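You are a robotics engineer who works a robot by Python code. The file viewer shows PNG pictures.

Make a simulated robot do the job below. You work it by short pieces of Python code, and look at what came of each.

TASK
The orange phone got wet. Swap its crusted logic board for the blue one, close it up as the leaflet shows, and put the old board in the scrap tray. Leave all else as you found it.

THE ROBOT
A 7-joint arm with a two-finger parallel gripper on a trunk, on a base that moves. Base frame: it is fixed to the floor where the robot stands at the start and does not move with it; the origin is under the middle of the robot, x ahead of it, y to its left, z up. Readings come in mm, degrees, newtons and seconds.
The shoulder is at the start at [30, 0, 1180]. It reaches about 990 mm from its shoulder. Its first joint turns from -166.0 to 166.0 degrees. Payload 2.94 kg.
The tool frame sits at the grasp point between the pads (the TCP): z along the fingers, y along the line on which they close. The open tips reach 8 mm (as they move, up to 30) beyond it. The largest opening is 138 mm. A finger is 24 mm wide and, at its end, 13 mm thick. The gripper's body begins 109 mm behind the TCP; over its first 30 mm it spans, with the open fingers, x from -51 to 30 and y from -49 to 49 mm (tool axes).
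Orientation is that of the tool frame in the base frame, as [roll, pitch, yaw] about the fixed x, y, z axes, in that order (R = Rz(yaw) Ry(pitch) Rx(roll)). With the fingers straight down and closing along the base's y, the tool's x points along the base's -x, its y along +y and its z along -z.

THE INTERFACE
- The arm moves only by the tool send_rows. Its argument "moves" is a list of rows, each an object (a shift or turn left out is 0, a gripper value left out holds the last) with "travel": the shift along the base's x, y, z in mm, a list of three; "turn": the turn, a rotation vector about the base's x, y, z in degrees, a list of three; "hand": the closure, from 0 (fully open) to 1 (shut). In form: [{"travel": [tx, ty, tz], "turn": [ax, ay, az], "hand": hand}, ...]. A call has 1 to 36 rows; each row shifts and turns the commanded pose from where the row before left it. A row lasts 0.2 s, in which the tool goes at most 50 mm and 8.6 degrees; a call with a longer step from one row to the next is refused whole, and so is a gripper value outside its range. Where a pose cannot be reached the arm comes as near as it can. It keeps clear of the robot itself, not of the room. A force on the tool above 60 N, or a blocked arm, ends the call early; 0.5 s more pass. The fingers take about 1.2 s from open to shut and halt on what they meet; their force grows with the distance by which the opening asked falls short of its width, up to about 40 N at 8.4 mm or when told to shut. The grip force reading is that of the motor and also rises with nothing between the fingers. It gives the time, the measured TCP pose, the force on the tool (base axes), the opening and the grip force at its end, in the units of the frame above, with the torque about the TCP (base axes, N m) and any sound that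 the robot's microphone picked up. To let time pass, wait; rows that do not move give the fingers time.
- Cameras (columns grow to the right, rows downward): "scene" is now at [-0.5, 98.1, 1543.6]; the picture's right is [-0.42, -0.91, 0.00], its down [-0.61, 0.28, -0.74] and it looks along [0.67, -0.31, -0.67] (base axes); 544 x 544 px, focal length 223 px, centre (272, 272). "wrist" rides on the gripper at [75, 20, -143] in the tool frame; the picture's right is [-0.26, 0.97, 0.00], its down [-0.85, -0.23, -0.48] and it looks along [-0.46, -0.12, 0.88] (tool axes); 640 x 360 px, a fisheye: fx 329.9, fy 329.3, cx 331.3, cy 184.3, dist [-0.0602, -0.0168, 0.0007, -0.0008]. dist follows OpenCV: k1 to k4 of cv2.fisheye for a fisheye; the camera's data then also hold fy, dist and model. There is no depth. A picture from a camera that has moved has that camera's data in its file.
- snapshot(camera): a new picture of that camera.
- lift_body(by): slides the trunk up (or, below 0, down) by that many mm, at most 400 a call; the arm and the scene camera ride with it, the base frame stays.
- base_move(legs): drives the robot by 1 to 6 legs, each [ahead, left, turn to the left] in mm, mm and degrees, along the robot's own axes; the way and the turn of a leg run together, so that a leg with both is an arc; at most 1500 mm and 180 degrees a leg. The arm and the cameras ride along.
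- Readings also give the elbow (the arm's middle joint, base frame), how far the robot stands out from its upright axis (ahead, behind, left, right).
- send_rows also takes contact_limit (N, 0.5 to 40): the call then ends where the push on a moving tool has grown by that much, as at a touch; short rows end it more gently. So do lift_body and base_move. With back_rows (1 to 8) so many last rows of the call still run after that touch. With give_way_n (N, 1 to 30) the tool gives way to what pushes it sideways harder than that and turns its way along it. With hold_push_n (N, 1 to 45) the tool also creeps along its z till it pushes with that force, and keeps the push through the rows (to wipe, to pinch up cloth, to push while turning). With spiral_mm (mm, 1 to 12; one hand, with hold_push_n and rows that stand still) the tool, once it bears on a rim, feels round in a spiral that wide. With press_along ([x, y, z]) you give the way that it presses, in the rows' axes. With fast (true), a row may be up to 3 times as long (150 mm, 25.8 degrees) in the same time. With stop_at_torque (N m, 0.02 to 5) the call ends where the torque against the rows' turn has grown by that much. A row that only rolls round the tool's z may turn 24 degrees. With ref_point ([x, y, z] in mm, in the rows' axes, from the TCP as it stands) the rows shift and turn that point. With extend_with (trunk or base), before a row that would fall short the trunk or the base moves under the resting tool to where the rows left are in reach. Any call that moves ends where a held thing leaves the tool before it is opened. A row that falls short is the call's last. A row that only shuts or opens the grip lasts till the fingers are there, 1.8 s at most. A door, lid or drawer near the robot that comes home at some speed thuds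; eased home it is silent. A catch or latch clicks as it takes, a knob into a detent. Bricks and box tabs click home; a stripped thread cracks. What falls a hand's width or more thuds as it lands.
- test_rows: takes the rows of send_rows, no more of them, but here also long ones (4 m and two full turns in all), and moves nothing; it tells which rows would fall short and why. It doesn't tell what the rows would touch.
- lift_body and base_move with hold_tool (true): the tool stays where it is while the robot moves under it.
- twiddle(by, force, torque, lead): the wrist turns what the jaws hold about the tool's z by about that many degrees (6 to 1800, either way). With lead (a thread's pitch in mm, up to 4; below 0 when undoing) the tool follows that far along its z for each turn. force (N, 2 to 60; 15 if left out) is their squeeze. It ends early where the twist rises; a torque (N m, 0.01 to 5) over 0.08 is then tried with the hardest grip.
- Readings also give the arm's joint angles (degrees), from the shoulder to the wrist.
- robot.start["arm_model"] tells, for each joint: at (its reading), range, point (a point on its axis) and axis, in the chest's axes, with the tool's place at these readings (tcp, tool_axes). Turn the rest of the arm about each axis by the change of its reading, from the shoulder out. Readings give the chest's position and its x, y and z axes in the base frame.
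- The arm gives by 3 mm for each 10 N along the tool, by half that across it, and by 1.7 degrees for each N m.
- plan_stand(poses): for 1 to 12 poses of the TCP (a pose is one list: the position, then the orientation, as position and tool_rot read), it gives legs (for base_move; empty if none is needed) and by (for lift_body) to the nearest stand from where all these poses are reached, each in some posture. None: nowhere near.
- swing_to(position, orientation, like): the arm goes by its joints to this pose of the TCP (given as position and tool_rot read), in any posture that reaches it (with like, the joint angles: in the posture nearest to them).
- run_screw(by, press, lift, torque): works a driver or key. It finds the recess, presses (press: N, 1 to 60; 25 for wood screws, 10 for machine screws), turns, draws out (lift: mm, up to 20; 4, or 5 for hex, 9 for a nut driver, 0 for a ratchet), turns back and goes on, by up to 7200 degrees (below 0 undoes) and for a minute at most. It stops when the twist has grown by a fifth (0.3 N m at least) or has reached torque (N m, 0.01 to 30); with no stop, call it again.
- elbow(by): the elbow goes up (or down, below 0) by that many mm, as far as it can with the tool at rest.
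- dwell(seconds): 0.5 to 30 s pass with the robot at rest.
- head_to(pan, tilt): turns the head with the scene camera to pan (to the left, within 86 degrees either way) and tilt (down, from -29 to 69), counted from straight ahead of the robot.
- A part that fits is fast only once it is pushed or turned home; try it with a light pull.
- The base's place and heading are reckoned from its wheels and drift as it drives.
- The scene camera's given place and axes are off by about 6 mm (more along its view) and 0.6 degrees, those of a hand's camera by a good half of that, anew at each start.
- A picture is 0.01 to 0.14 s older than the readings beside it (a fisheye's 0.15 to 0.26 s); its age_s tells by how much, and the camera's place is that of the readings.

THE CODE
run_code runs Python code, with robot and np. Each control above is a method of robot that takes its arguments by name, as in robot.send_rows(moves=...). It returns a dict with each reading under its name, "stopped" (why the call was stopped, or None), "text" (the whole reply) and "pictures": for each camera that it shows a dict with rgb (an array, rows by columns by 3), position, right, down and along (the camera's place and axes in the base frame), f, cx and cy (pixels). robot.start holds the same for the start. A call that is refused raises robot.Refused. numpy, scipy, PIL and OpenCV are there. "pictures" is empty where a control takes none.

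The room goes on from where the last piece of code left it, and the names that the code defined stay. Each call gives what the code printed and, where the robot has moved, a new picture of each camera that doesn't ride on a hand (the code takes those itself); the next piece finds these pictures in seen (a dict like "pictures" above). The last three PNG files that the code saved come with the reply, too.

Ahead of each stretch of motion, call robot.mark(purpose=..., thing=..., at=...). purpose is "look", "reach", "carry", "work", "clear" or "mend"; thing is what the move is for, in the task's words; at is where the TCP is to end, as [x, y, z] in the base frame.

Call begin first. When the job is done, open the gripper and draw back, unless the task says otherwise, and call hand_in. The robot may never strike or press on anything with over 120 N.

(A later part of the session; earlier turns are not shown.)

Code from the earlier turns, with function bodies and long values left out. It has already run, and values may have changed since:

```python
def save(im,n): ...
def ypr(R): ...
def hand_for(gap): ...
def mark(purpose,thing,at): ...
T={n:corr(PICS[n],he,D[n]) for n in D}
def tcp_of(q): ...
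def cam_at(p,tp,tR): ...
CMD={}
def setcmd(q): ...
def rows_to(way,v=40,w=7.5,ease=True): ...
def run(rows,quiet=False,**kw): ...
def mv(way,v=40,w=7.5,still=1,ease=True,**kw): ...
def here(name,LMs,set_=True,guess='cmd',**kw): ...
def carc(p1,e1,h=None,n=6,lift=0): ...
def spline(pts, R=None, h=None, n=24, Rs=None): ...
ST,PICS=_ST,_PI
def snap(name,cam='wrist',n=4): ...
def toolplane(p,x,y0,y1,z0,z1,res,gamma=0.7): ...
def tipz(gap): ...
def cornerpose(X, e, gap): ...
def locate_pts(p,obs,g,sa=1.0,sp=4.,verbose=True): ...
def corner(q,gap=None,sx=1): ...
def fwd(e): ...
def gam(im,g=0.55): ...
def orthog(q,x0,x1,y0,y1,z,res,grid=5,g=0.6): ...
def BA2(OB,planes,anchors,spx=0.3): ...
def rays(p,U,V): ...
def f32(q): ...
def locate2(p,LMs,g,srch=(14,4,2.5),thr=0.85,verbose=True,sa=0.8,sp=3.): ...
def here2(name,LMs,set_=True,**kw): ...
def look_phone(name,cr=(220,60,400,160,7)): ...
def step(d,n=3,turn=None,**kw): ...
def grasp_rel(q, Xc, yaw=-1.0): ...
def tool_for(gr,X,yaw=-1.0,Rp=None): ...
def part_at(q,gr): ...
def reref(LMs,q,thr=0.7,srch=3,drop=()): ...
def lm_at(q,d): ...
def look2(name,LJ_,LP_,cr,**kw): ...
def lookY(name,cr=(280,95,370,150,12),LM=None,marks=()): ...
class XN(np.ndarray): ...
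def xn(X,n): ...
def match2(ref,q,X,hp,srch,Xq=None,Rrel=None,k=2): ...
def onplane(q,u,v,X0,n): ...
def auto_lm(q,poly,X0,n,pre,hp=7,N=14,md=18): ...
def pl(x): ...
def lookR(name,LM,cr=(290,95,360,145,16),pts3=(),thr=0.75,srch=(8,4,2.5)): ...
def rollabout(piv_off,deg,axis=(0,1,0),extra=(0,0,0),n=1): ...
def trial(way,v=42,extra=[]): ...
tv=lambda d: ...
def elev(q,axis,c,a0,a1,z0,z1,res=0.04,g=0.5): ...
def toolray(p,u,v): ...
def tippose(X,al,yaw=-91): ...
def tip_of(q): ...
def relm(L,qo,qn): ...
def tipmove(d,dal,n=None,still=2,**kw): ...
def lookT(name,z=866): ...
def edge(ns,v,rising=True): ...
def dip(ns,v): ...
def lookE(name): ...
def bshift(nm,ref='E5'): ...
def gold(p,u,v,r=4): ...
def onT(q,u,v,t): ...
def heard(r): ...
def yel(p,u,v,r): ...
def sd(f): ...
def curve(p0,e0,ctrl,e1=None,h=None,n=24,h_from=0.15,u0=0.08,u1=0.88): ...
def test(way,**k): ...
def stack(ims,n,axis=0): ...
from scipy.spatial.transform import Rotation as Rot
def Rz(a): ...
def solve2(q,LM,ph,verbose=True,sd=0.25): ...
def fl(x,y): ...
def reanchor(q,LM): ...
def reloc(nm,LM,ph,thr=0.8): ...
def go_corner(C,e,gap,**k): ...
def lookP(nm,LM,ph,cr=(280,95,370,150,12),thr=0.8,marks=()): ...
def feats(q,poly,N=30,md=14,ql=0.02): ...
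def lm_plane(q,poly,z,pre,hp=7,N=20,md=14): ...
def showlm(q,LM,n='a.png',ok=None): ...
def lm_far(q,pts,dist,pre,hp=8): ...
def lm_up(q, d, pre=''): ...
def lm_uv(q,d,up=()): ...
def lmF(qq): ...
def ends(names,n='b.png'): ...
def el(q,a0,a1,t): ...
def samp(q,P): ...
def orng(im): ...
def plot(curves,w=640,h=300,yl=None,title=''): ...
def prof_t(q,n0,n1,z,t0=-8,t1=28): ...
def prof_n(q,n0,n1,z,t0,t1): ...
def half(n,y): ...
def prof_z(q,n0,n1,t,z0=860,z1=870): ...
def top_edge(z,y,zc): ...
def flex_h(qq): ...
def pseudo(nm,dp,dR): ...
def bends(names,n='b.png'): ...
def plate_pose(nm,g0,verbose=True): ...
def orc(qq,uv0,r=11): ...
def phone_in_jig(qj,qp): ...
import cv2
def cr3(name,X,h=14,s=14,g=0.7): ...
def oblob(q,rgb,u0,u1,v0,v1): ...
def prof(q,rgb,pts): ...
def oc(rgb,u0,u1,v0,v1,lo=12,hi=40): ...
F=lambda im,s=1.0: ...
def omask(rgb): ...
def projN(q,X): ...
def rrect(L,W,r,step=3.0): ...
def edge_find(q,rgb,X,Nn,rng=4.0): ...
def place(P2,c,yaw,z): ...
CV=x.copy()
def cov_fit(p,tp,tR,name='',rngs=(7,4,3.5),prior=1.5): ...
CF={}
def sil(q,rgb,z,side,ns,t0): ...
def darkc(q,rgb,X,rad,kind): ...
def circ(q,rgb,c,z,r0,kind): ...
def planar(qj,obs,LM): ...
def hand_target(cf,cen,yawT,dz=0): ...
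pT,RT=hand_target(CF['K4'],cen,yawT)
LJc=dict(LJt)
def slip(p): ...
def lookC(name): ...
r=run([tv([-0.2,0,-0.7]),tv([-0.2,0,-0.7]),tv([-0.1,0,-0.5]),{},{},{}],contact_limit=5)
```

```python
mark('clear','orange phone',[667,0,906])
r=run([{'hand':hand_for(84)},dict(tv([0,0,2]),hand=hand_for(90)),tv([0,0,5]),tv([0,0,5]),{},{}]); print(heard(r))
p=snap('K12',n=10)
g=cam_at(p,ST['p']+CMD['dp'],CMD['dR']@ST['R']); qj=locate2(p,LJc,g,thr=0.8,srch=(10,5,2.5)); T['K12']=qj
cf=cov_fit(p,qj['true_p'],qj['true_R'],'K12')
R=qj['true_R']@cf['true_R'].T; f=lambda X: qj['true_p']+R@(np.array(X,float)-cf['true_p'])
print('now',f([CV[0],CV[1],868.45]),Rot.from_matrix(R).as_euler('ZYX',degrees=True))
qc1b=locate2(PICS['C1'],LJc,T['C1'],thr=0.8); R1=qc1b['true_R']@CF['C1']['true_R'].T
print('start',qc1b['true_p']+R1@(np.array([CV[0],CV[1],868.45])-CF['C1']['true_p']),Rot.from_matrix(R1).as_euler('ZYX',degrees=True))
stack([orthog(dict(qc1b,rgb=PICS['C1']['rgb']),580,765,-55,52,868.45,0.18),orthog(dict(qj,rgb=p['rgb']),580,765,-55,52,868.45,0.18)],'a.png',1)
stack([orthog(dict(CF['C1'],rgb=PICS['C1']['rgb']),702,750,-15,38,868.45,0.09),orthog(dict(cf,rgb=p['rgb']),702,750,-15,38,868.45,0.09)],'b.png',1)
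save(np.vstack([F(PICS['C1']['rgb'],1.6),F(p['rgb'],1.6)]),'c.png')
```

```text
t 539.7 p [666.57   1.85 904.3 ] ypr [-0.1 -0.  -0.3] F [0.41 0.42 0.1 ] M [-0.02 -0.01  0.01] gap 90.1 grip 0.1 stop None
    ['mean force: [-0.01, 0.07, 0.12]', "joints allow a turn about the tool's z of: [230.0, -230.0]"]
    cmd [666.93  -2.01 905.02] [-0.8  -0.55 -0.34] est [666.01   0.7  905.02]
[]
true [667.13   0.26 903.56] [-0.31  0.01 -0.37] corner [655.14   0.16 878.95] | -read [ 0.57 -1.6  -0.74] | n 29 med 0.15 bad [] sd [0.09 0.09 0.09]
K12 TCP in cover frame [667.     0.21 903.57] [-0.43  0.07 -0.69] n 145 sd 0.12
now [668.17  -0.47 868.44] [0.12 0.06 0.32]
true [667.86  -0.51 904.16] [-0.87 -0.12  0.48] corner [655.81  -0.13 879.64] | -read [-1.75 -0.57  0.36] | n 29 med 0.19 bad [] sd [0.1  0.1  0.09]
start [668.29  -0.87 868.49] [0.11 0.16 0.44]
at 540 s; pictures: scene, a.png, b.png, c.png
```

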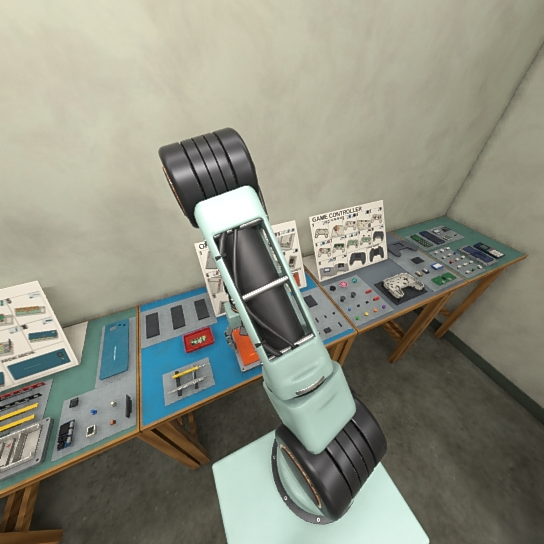

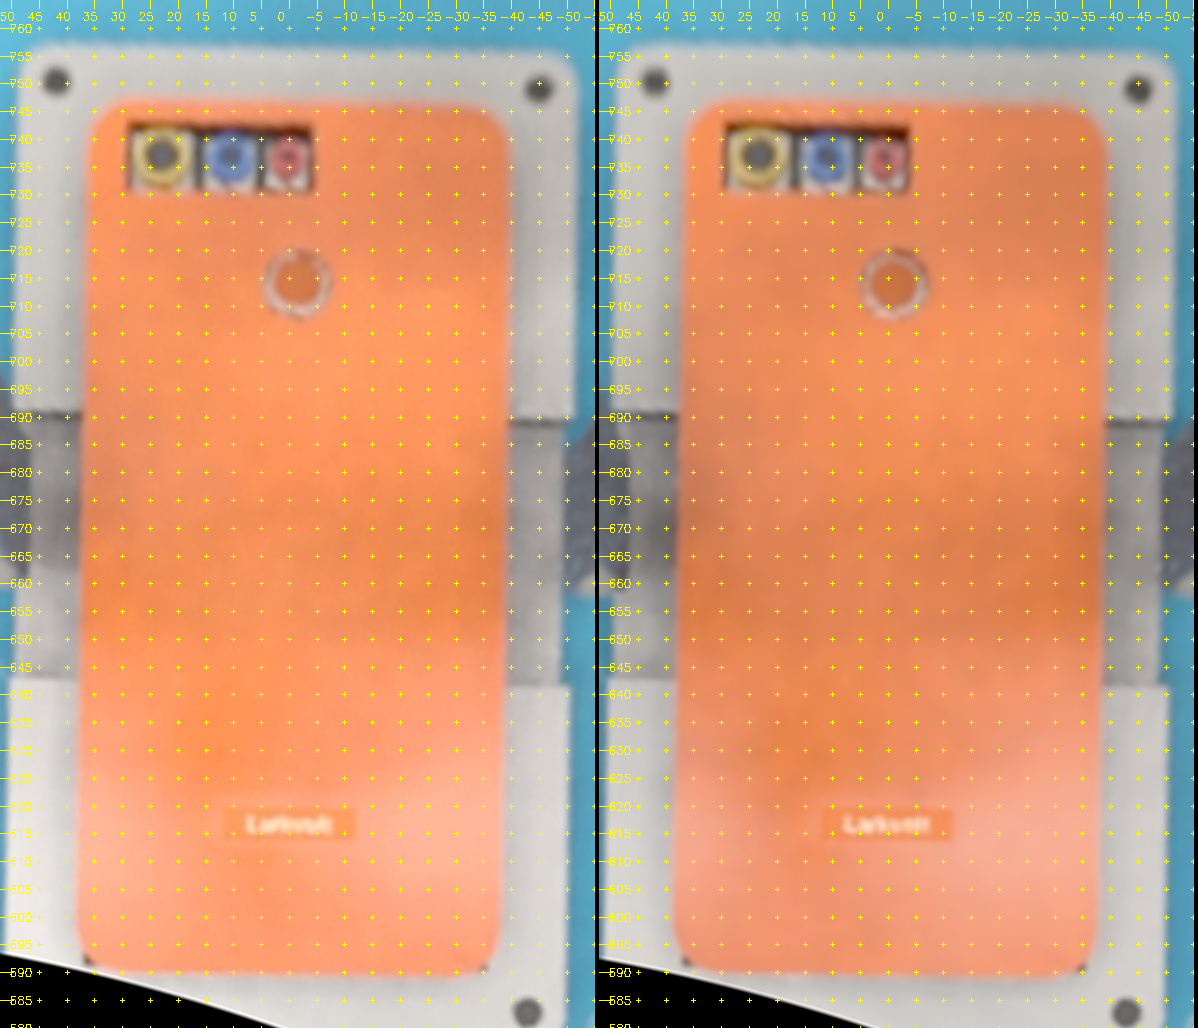

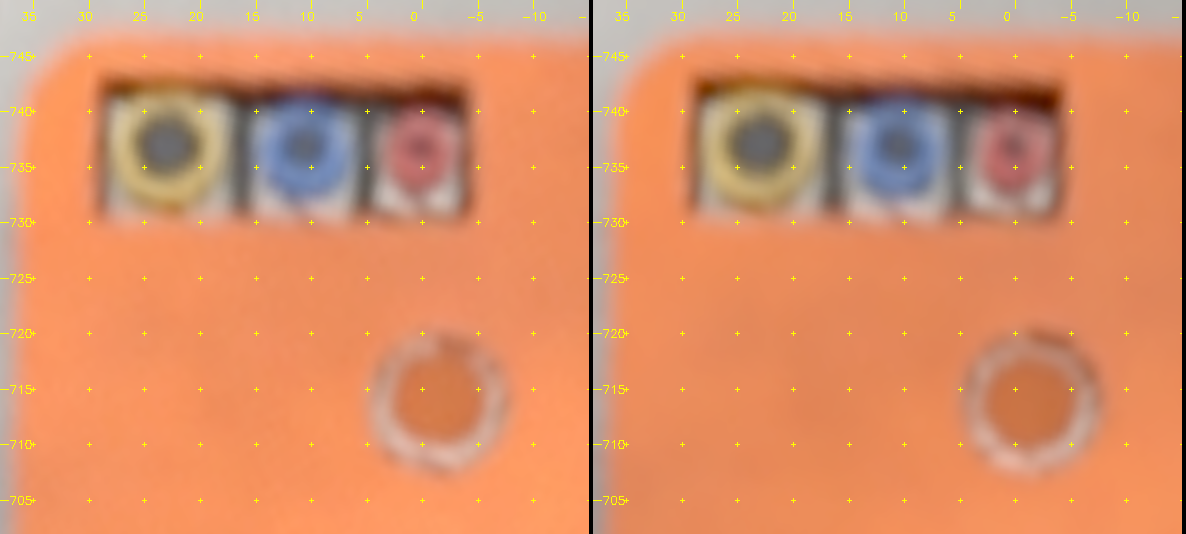

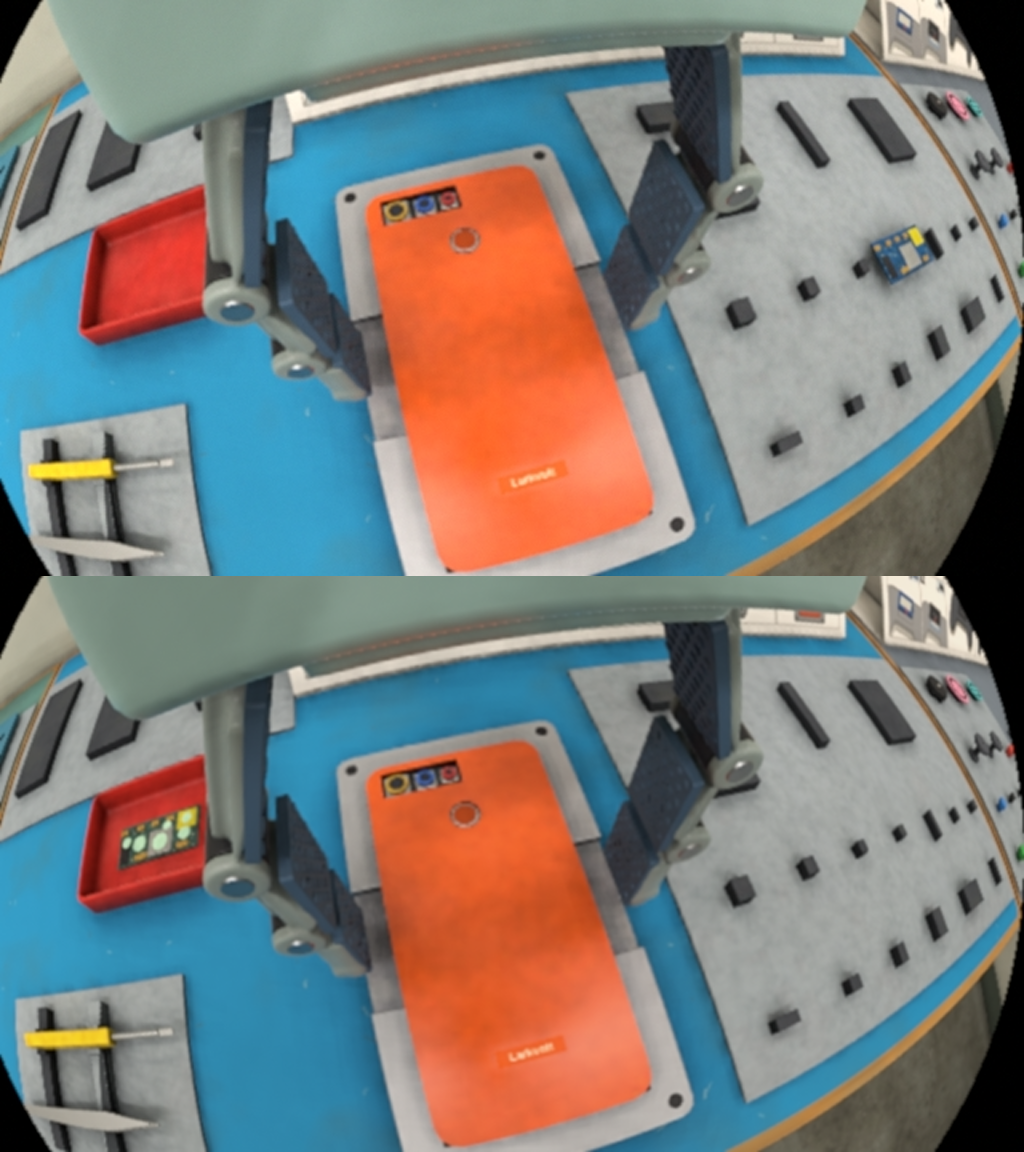

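```python
setcmd(qj); p0=CMD['p'].copy()
tE=np.array([655,40,1030.])
mark('clear','orange phone',tE)
way=curve(p0,ypr(CMD['R']),[p0+[0,0,70],tE],None,h=0.0,n=16,h_from=0.1)
rows=rows_to(way,v=30); tr=robot.test_rows(moves=rows); print(tr['text'][:300])
if 'every row is in reach' in tr['text']:
    r=mv(way,v=30,still=2); print(heard(r))
    p=snap('K13',n=6); save(F(p['rgb'],2),'a.png')
    s=snap('SCend','scene',n=4); save(cv2.resize(s['rgb'],None,fx=2,fy=2,interpolation=cv2.INTER_CUBIC),'b.png')
    save(cv2.resize(robot.start['pictures']['scene']['rgb'],None,fx=2,fy=2,interpolation=cv2.INTER_CUBIC),'c.png')
```

```text
every row is in reach
t 541.4 p [ 656.31   40.31 1029.9 ] ypr [-0.1 -0.4 -0.5] F [-0.71  0.33 -1.5 ] M [0.01 0.02 0.  ] gap 137.9 grip 0.0 stop None
    ['mean force: [-0.16, 0.01, 0.3]', "joints allow a turn about the tool's z of: [220.0, -230.0]"]
    cmd [ 655.   40. 1030.] [-0.31  0.01 -0.37] est [ 656.88   38.71 1029.16]
[]
at 541 s; pictures: scene, a.png, b.png, c.png
```

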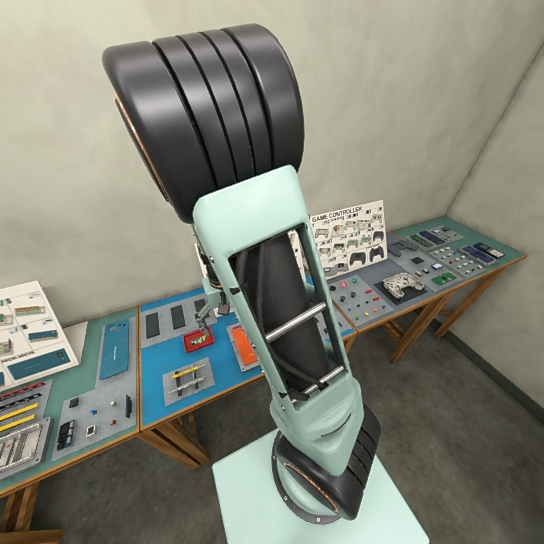

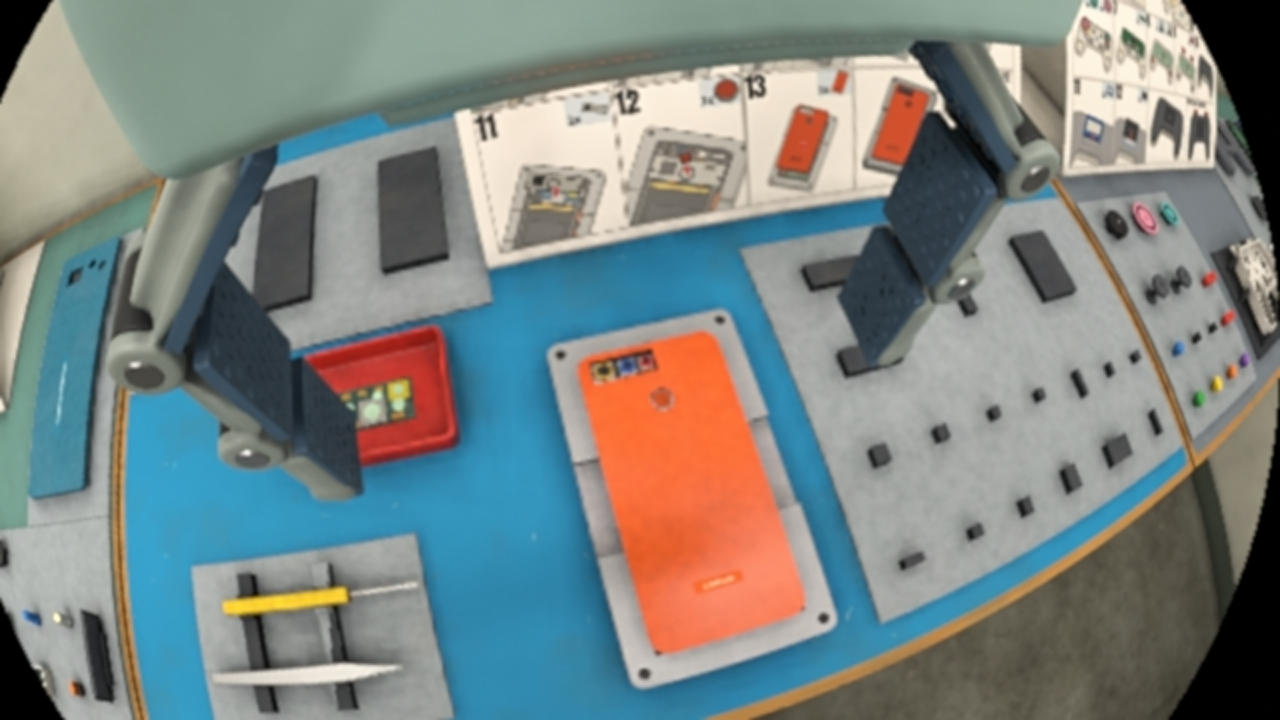

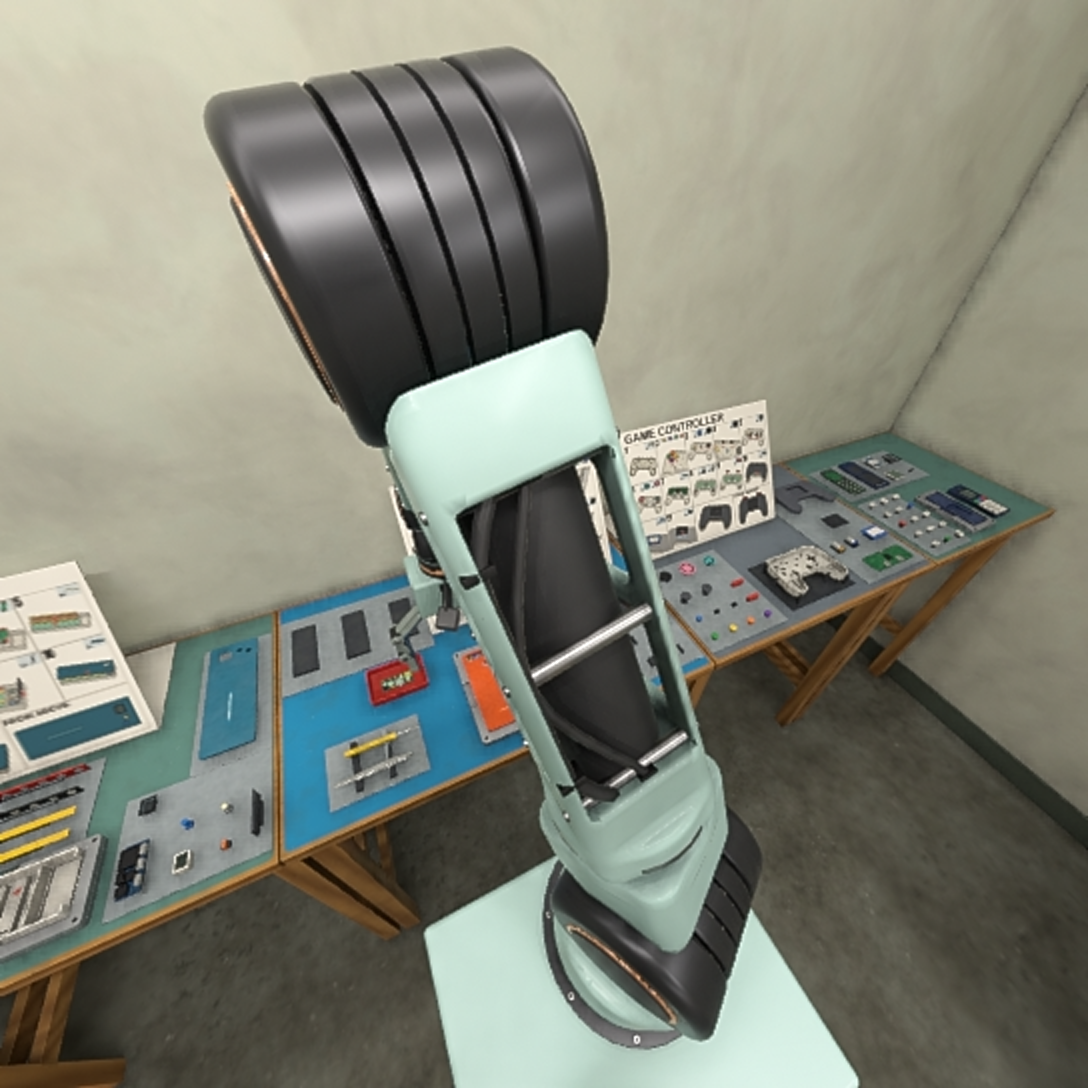

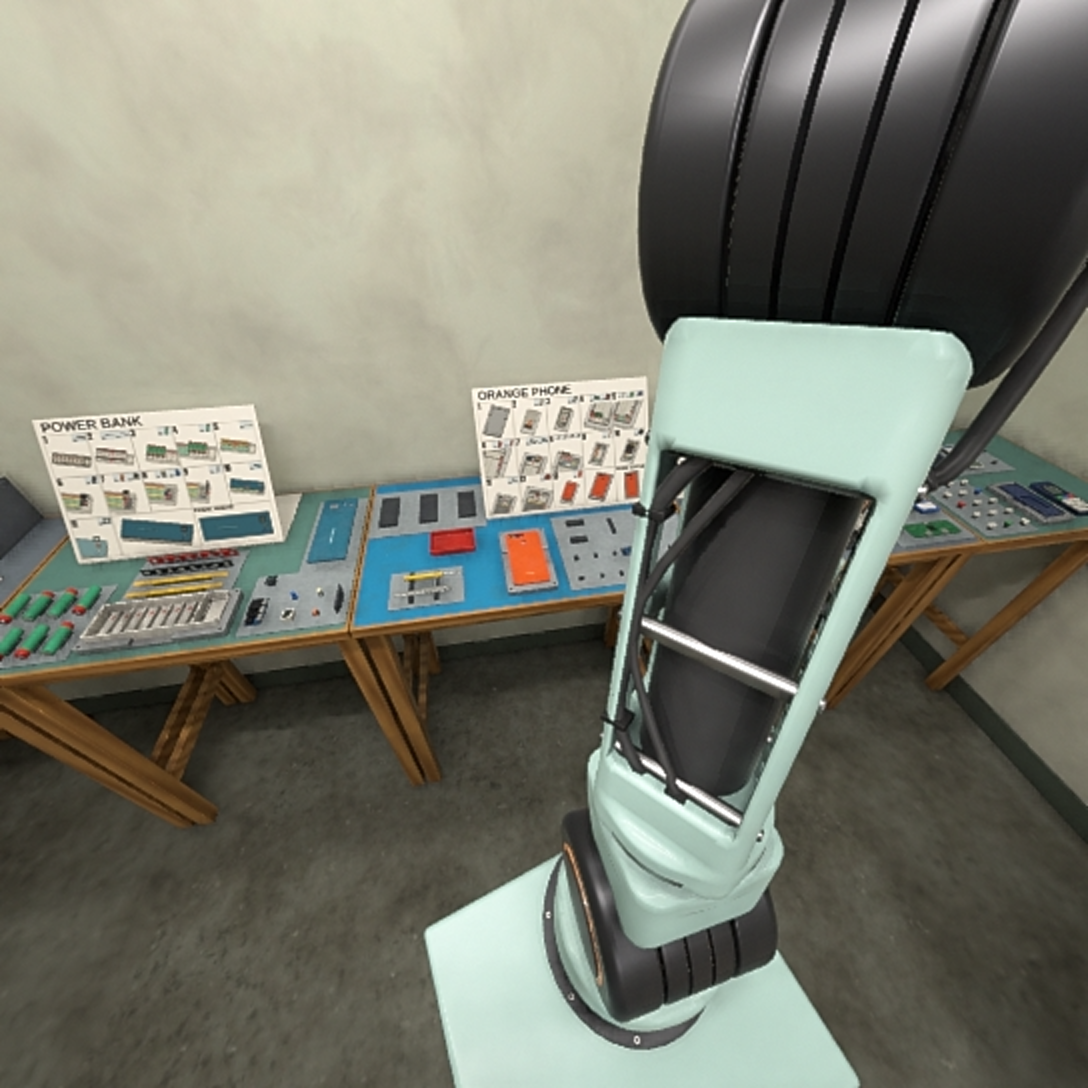

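Request:
hand_in()

```text
Handed in.
```

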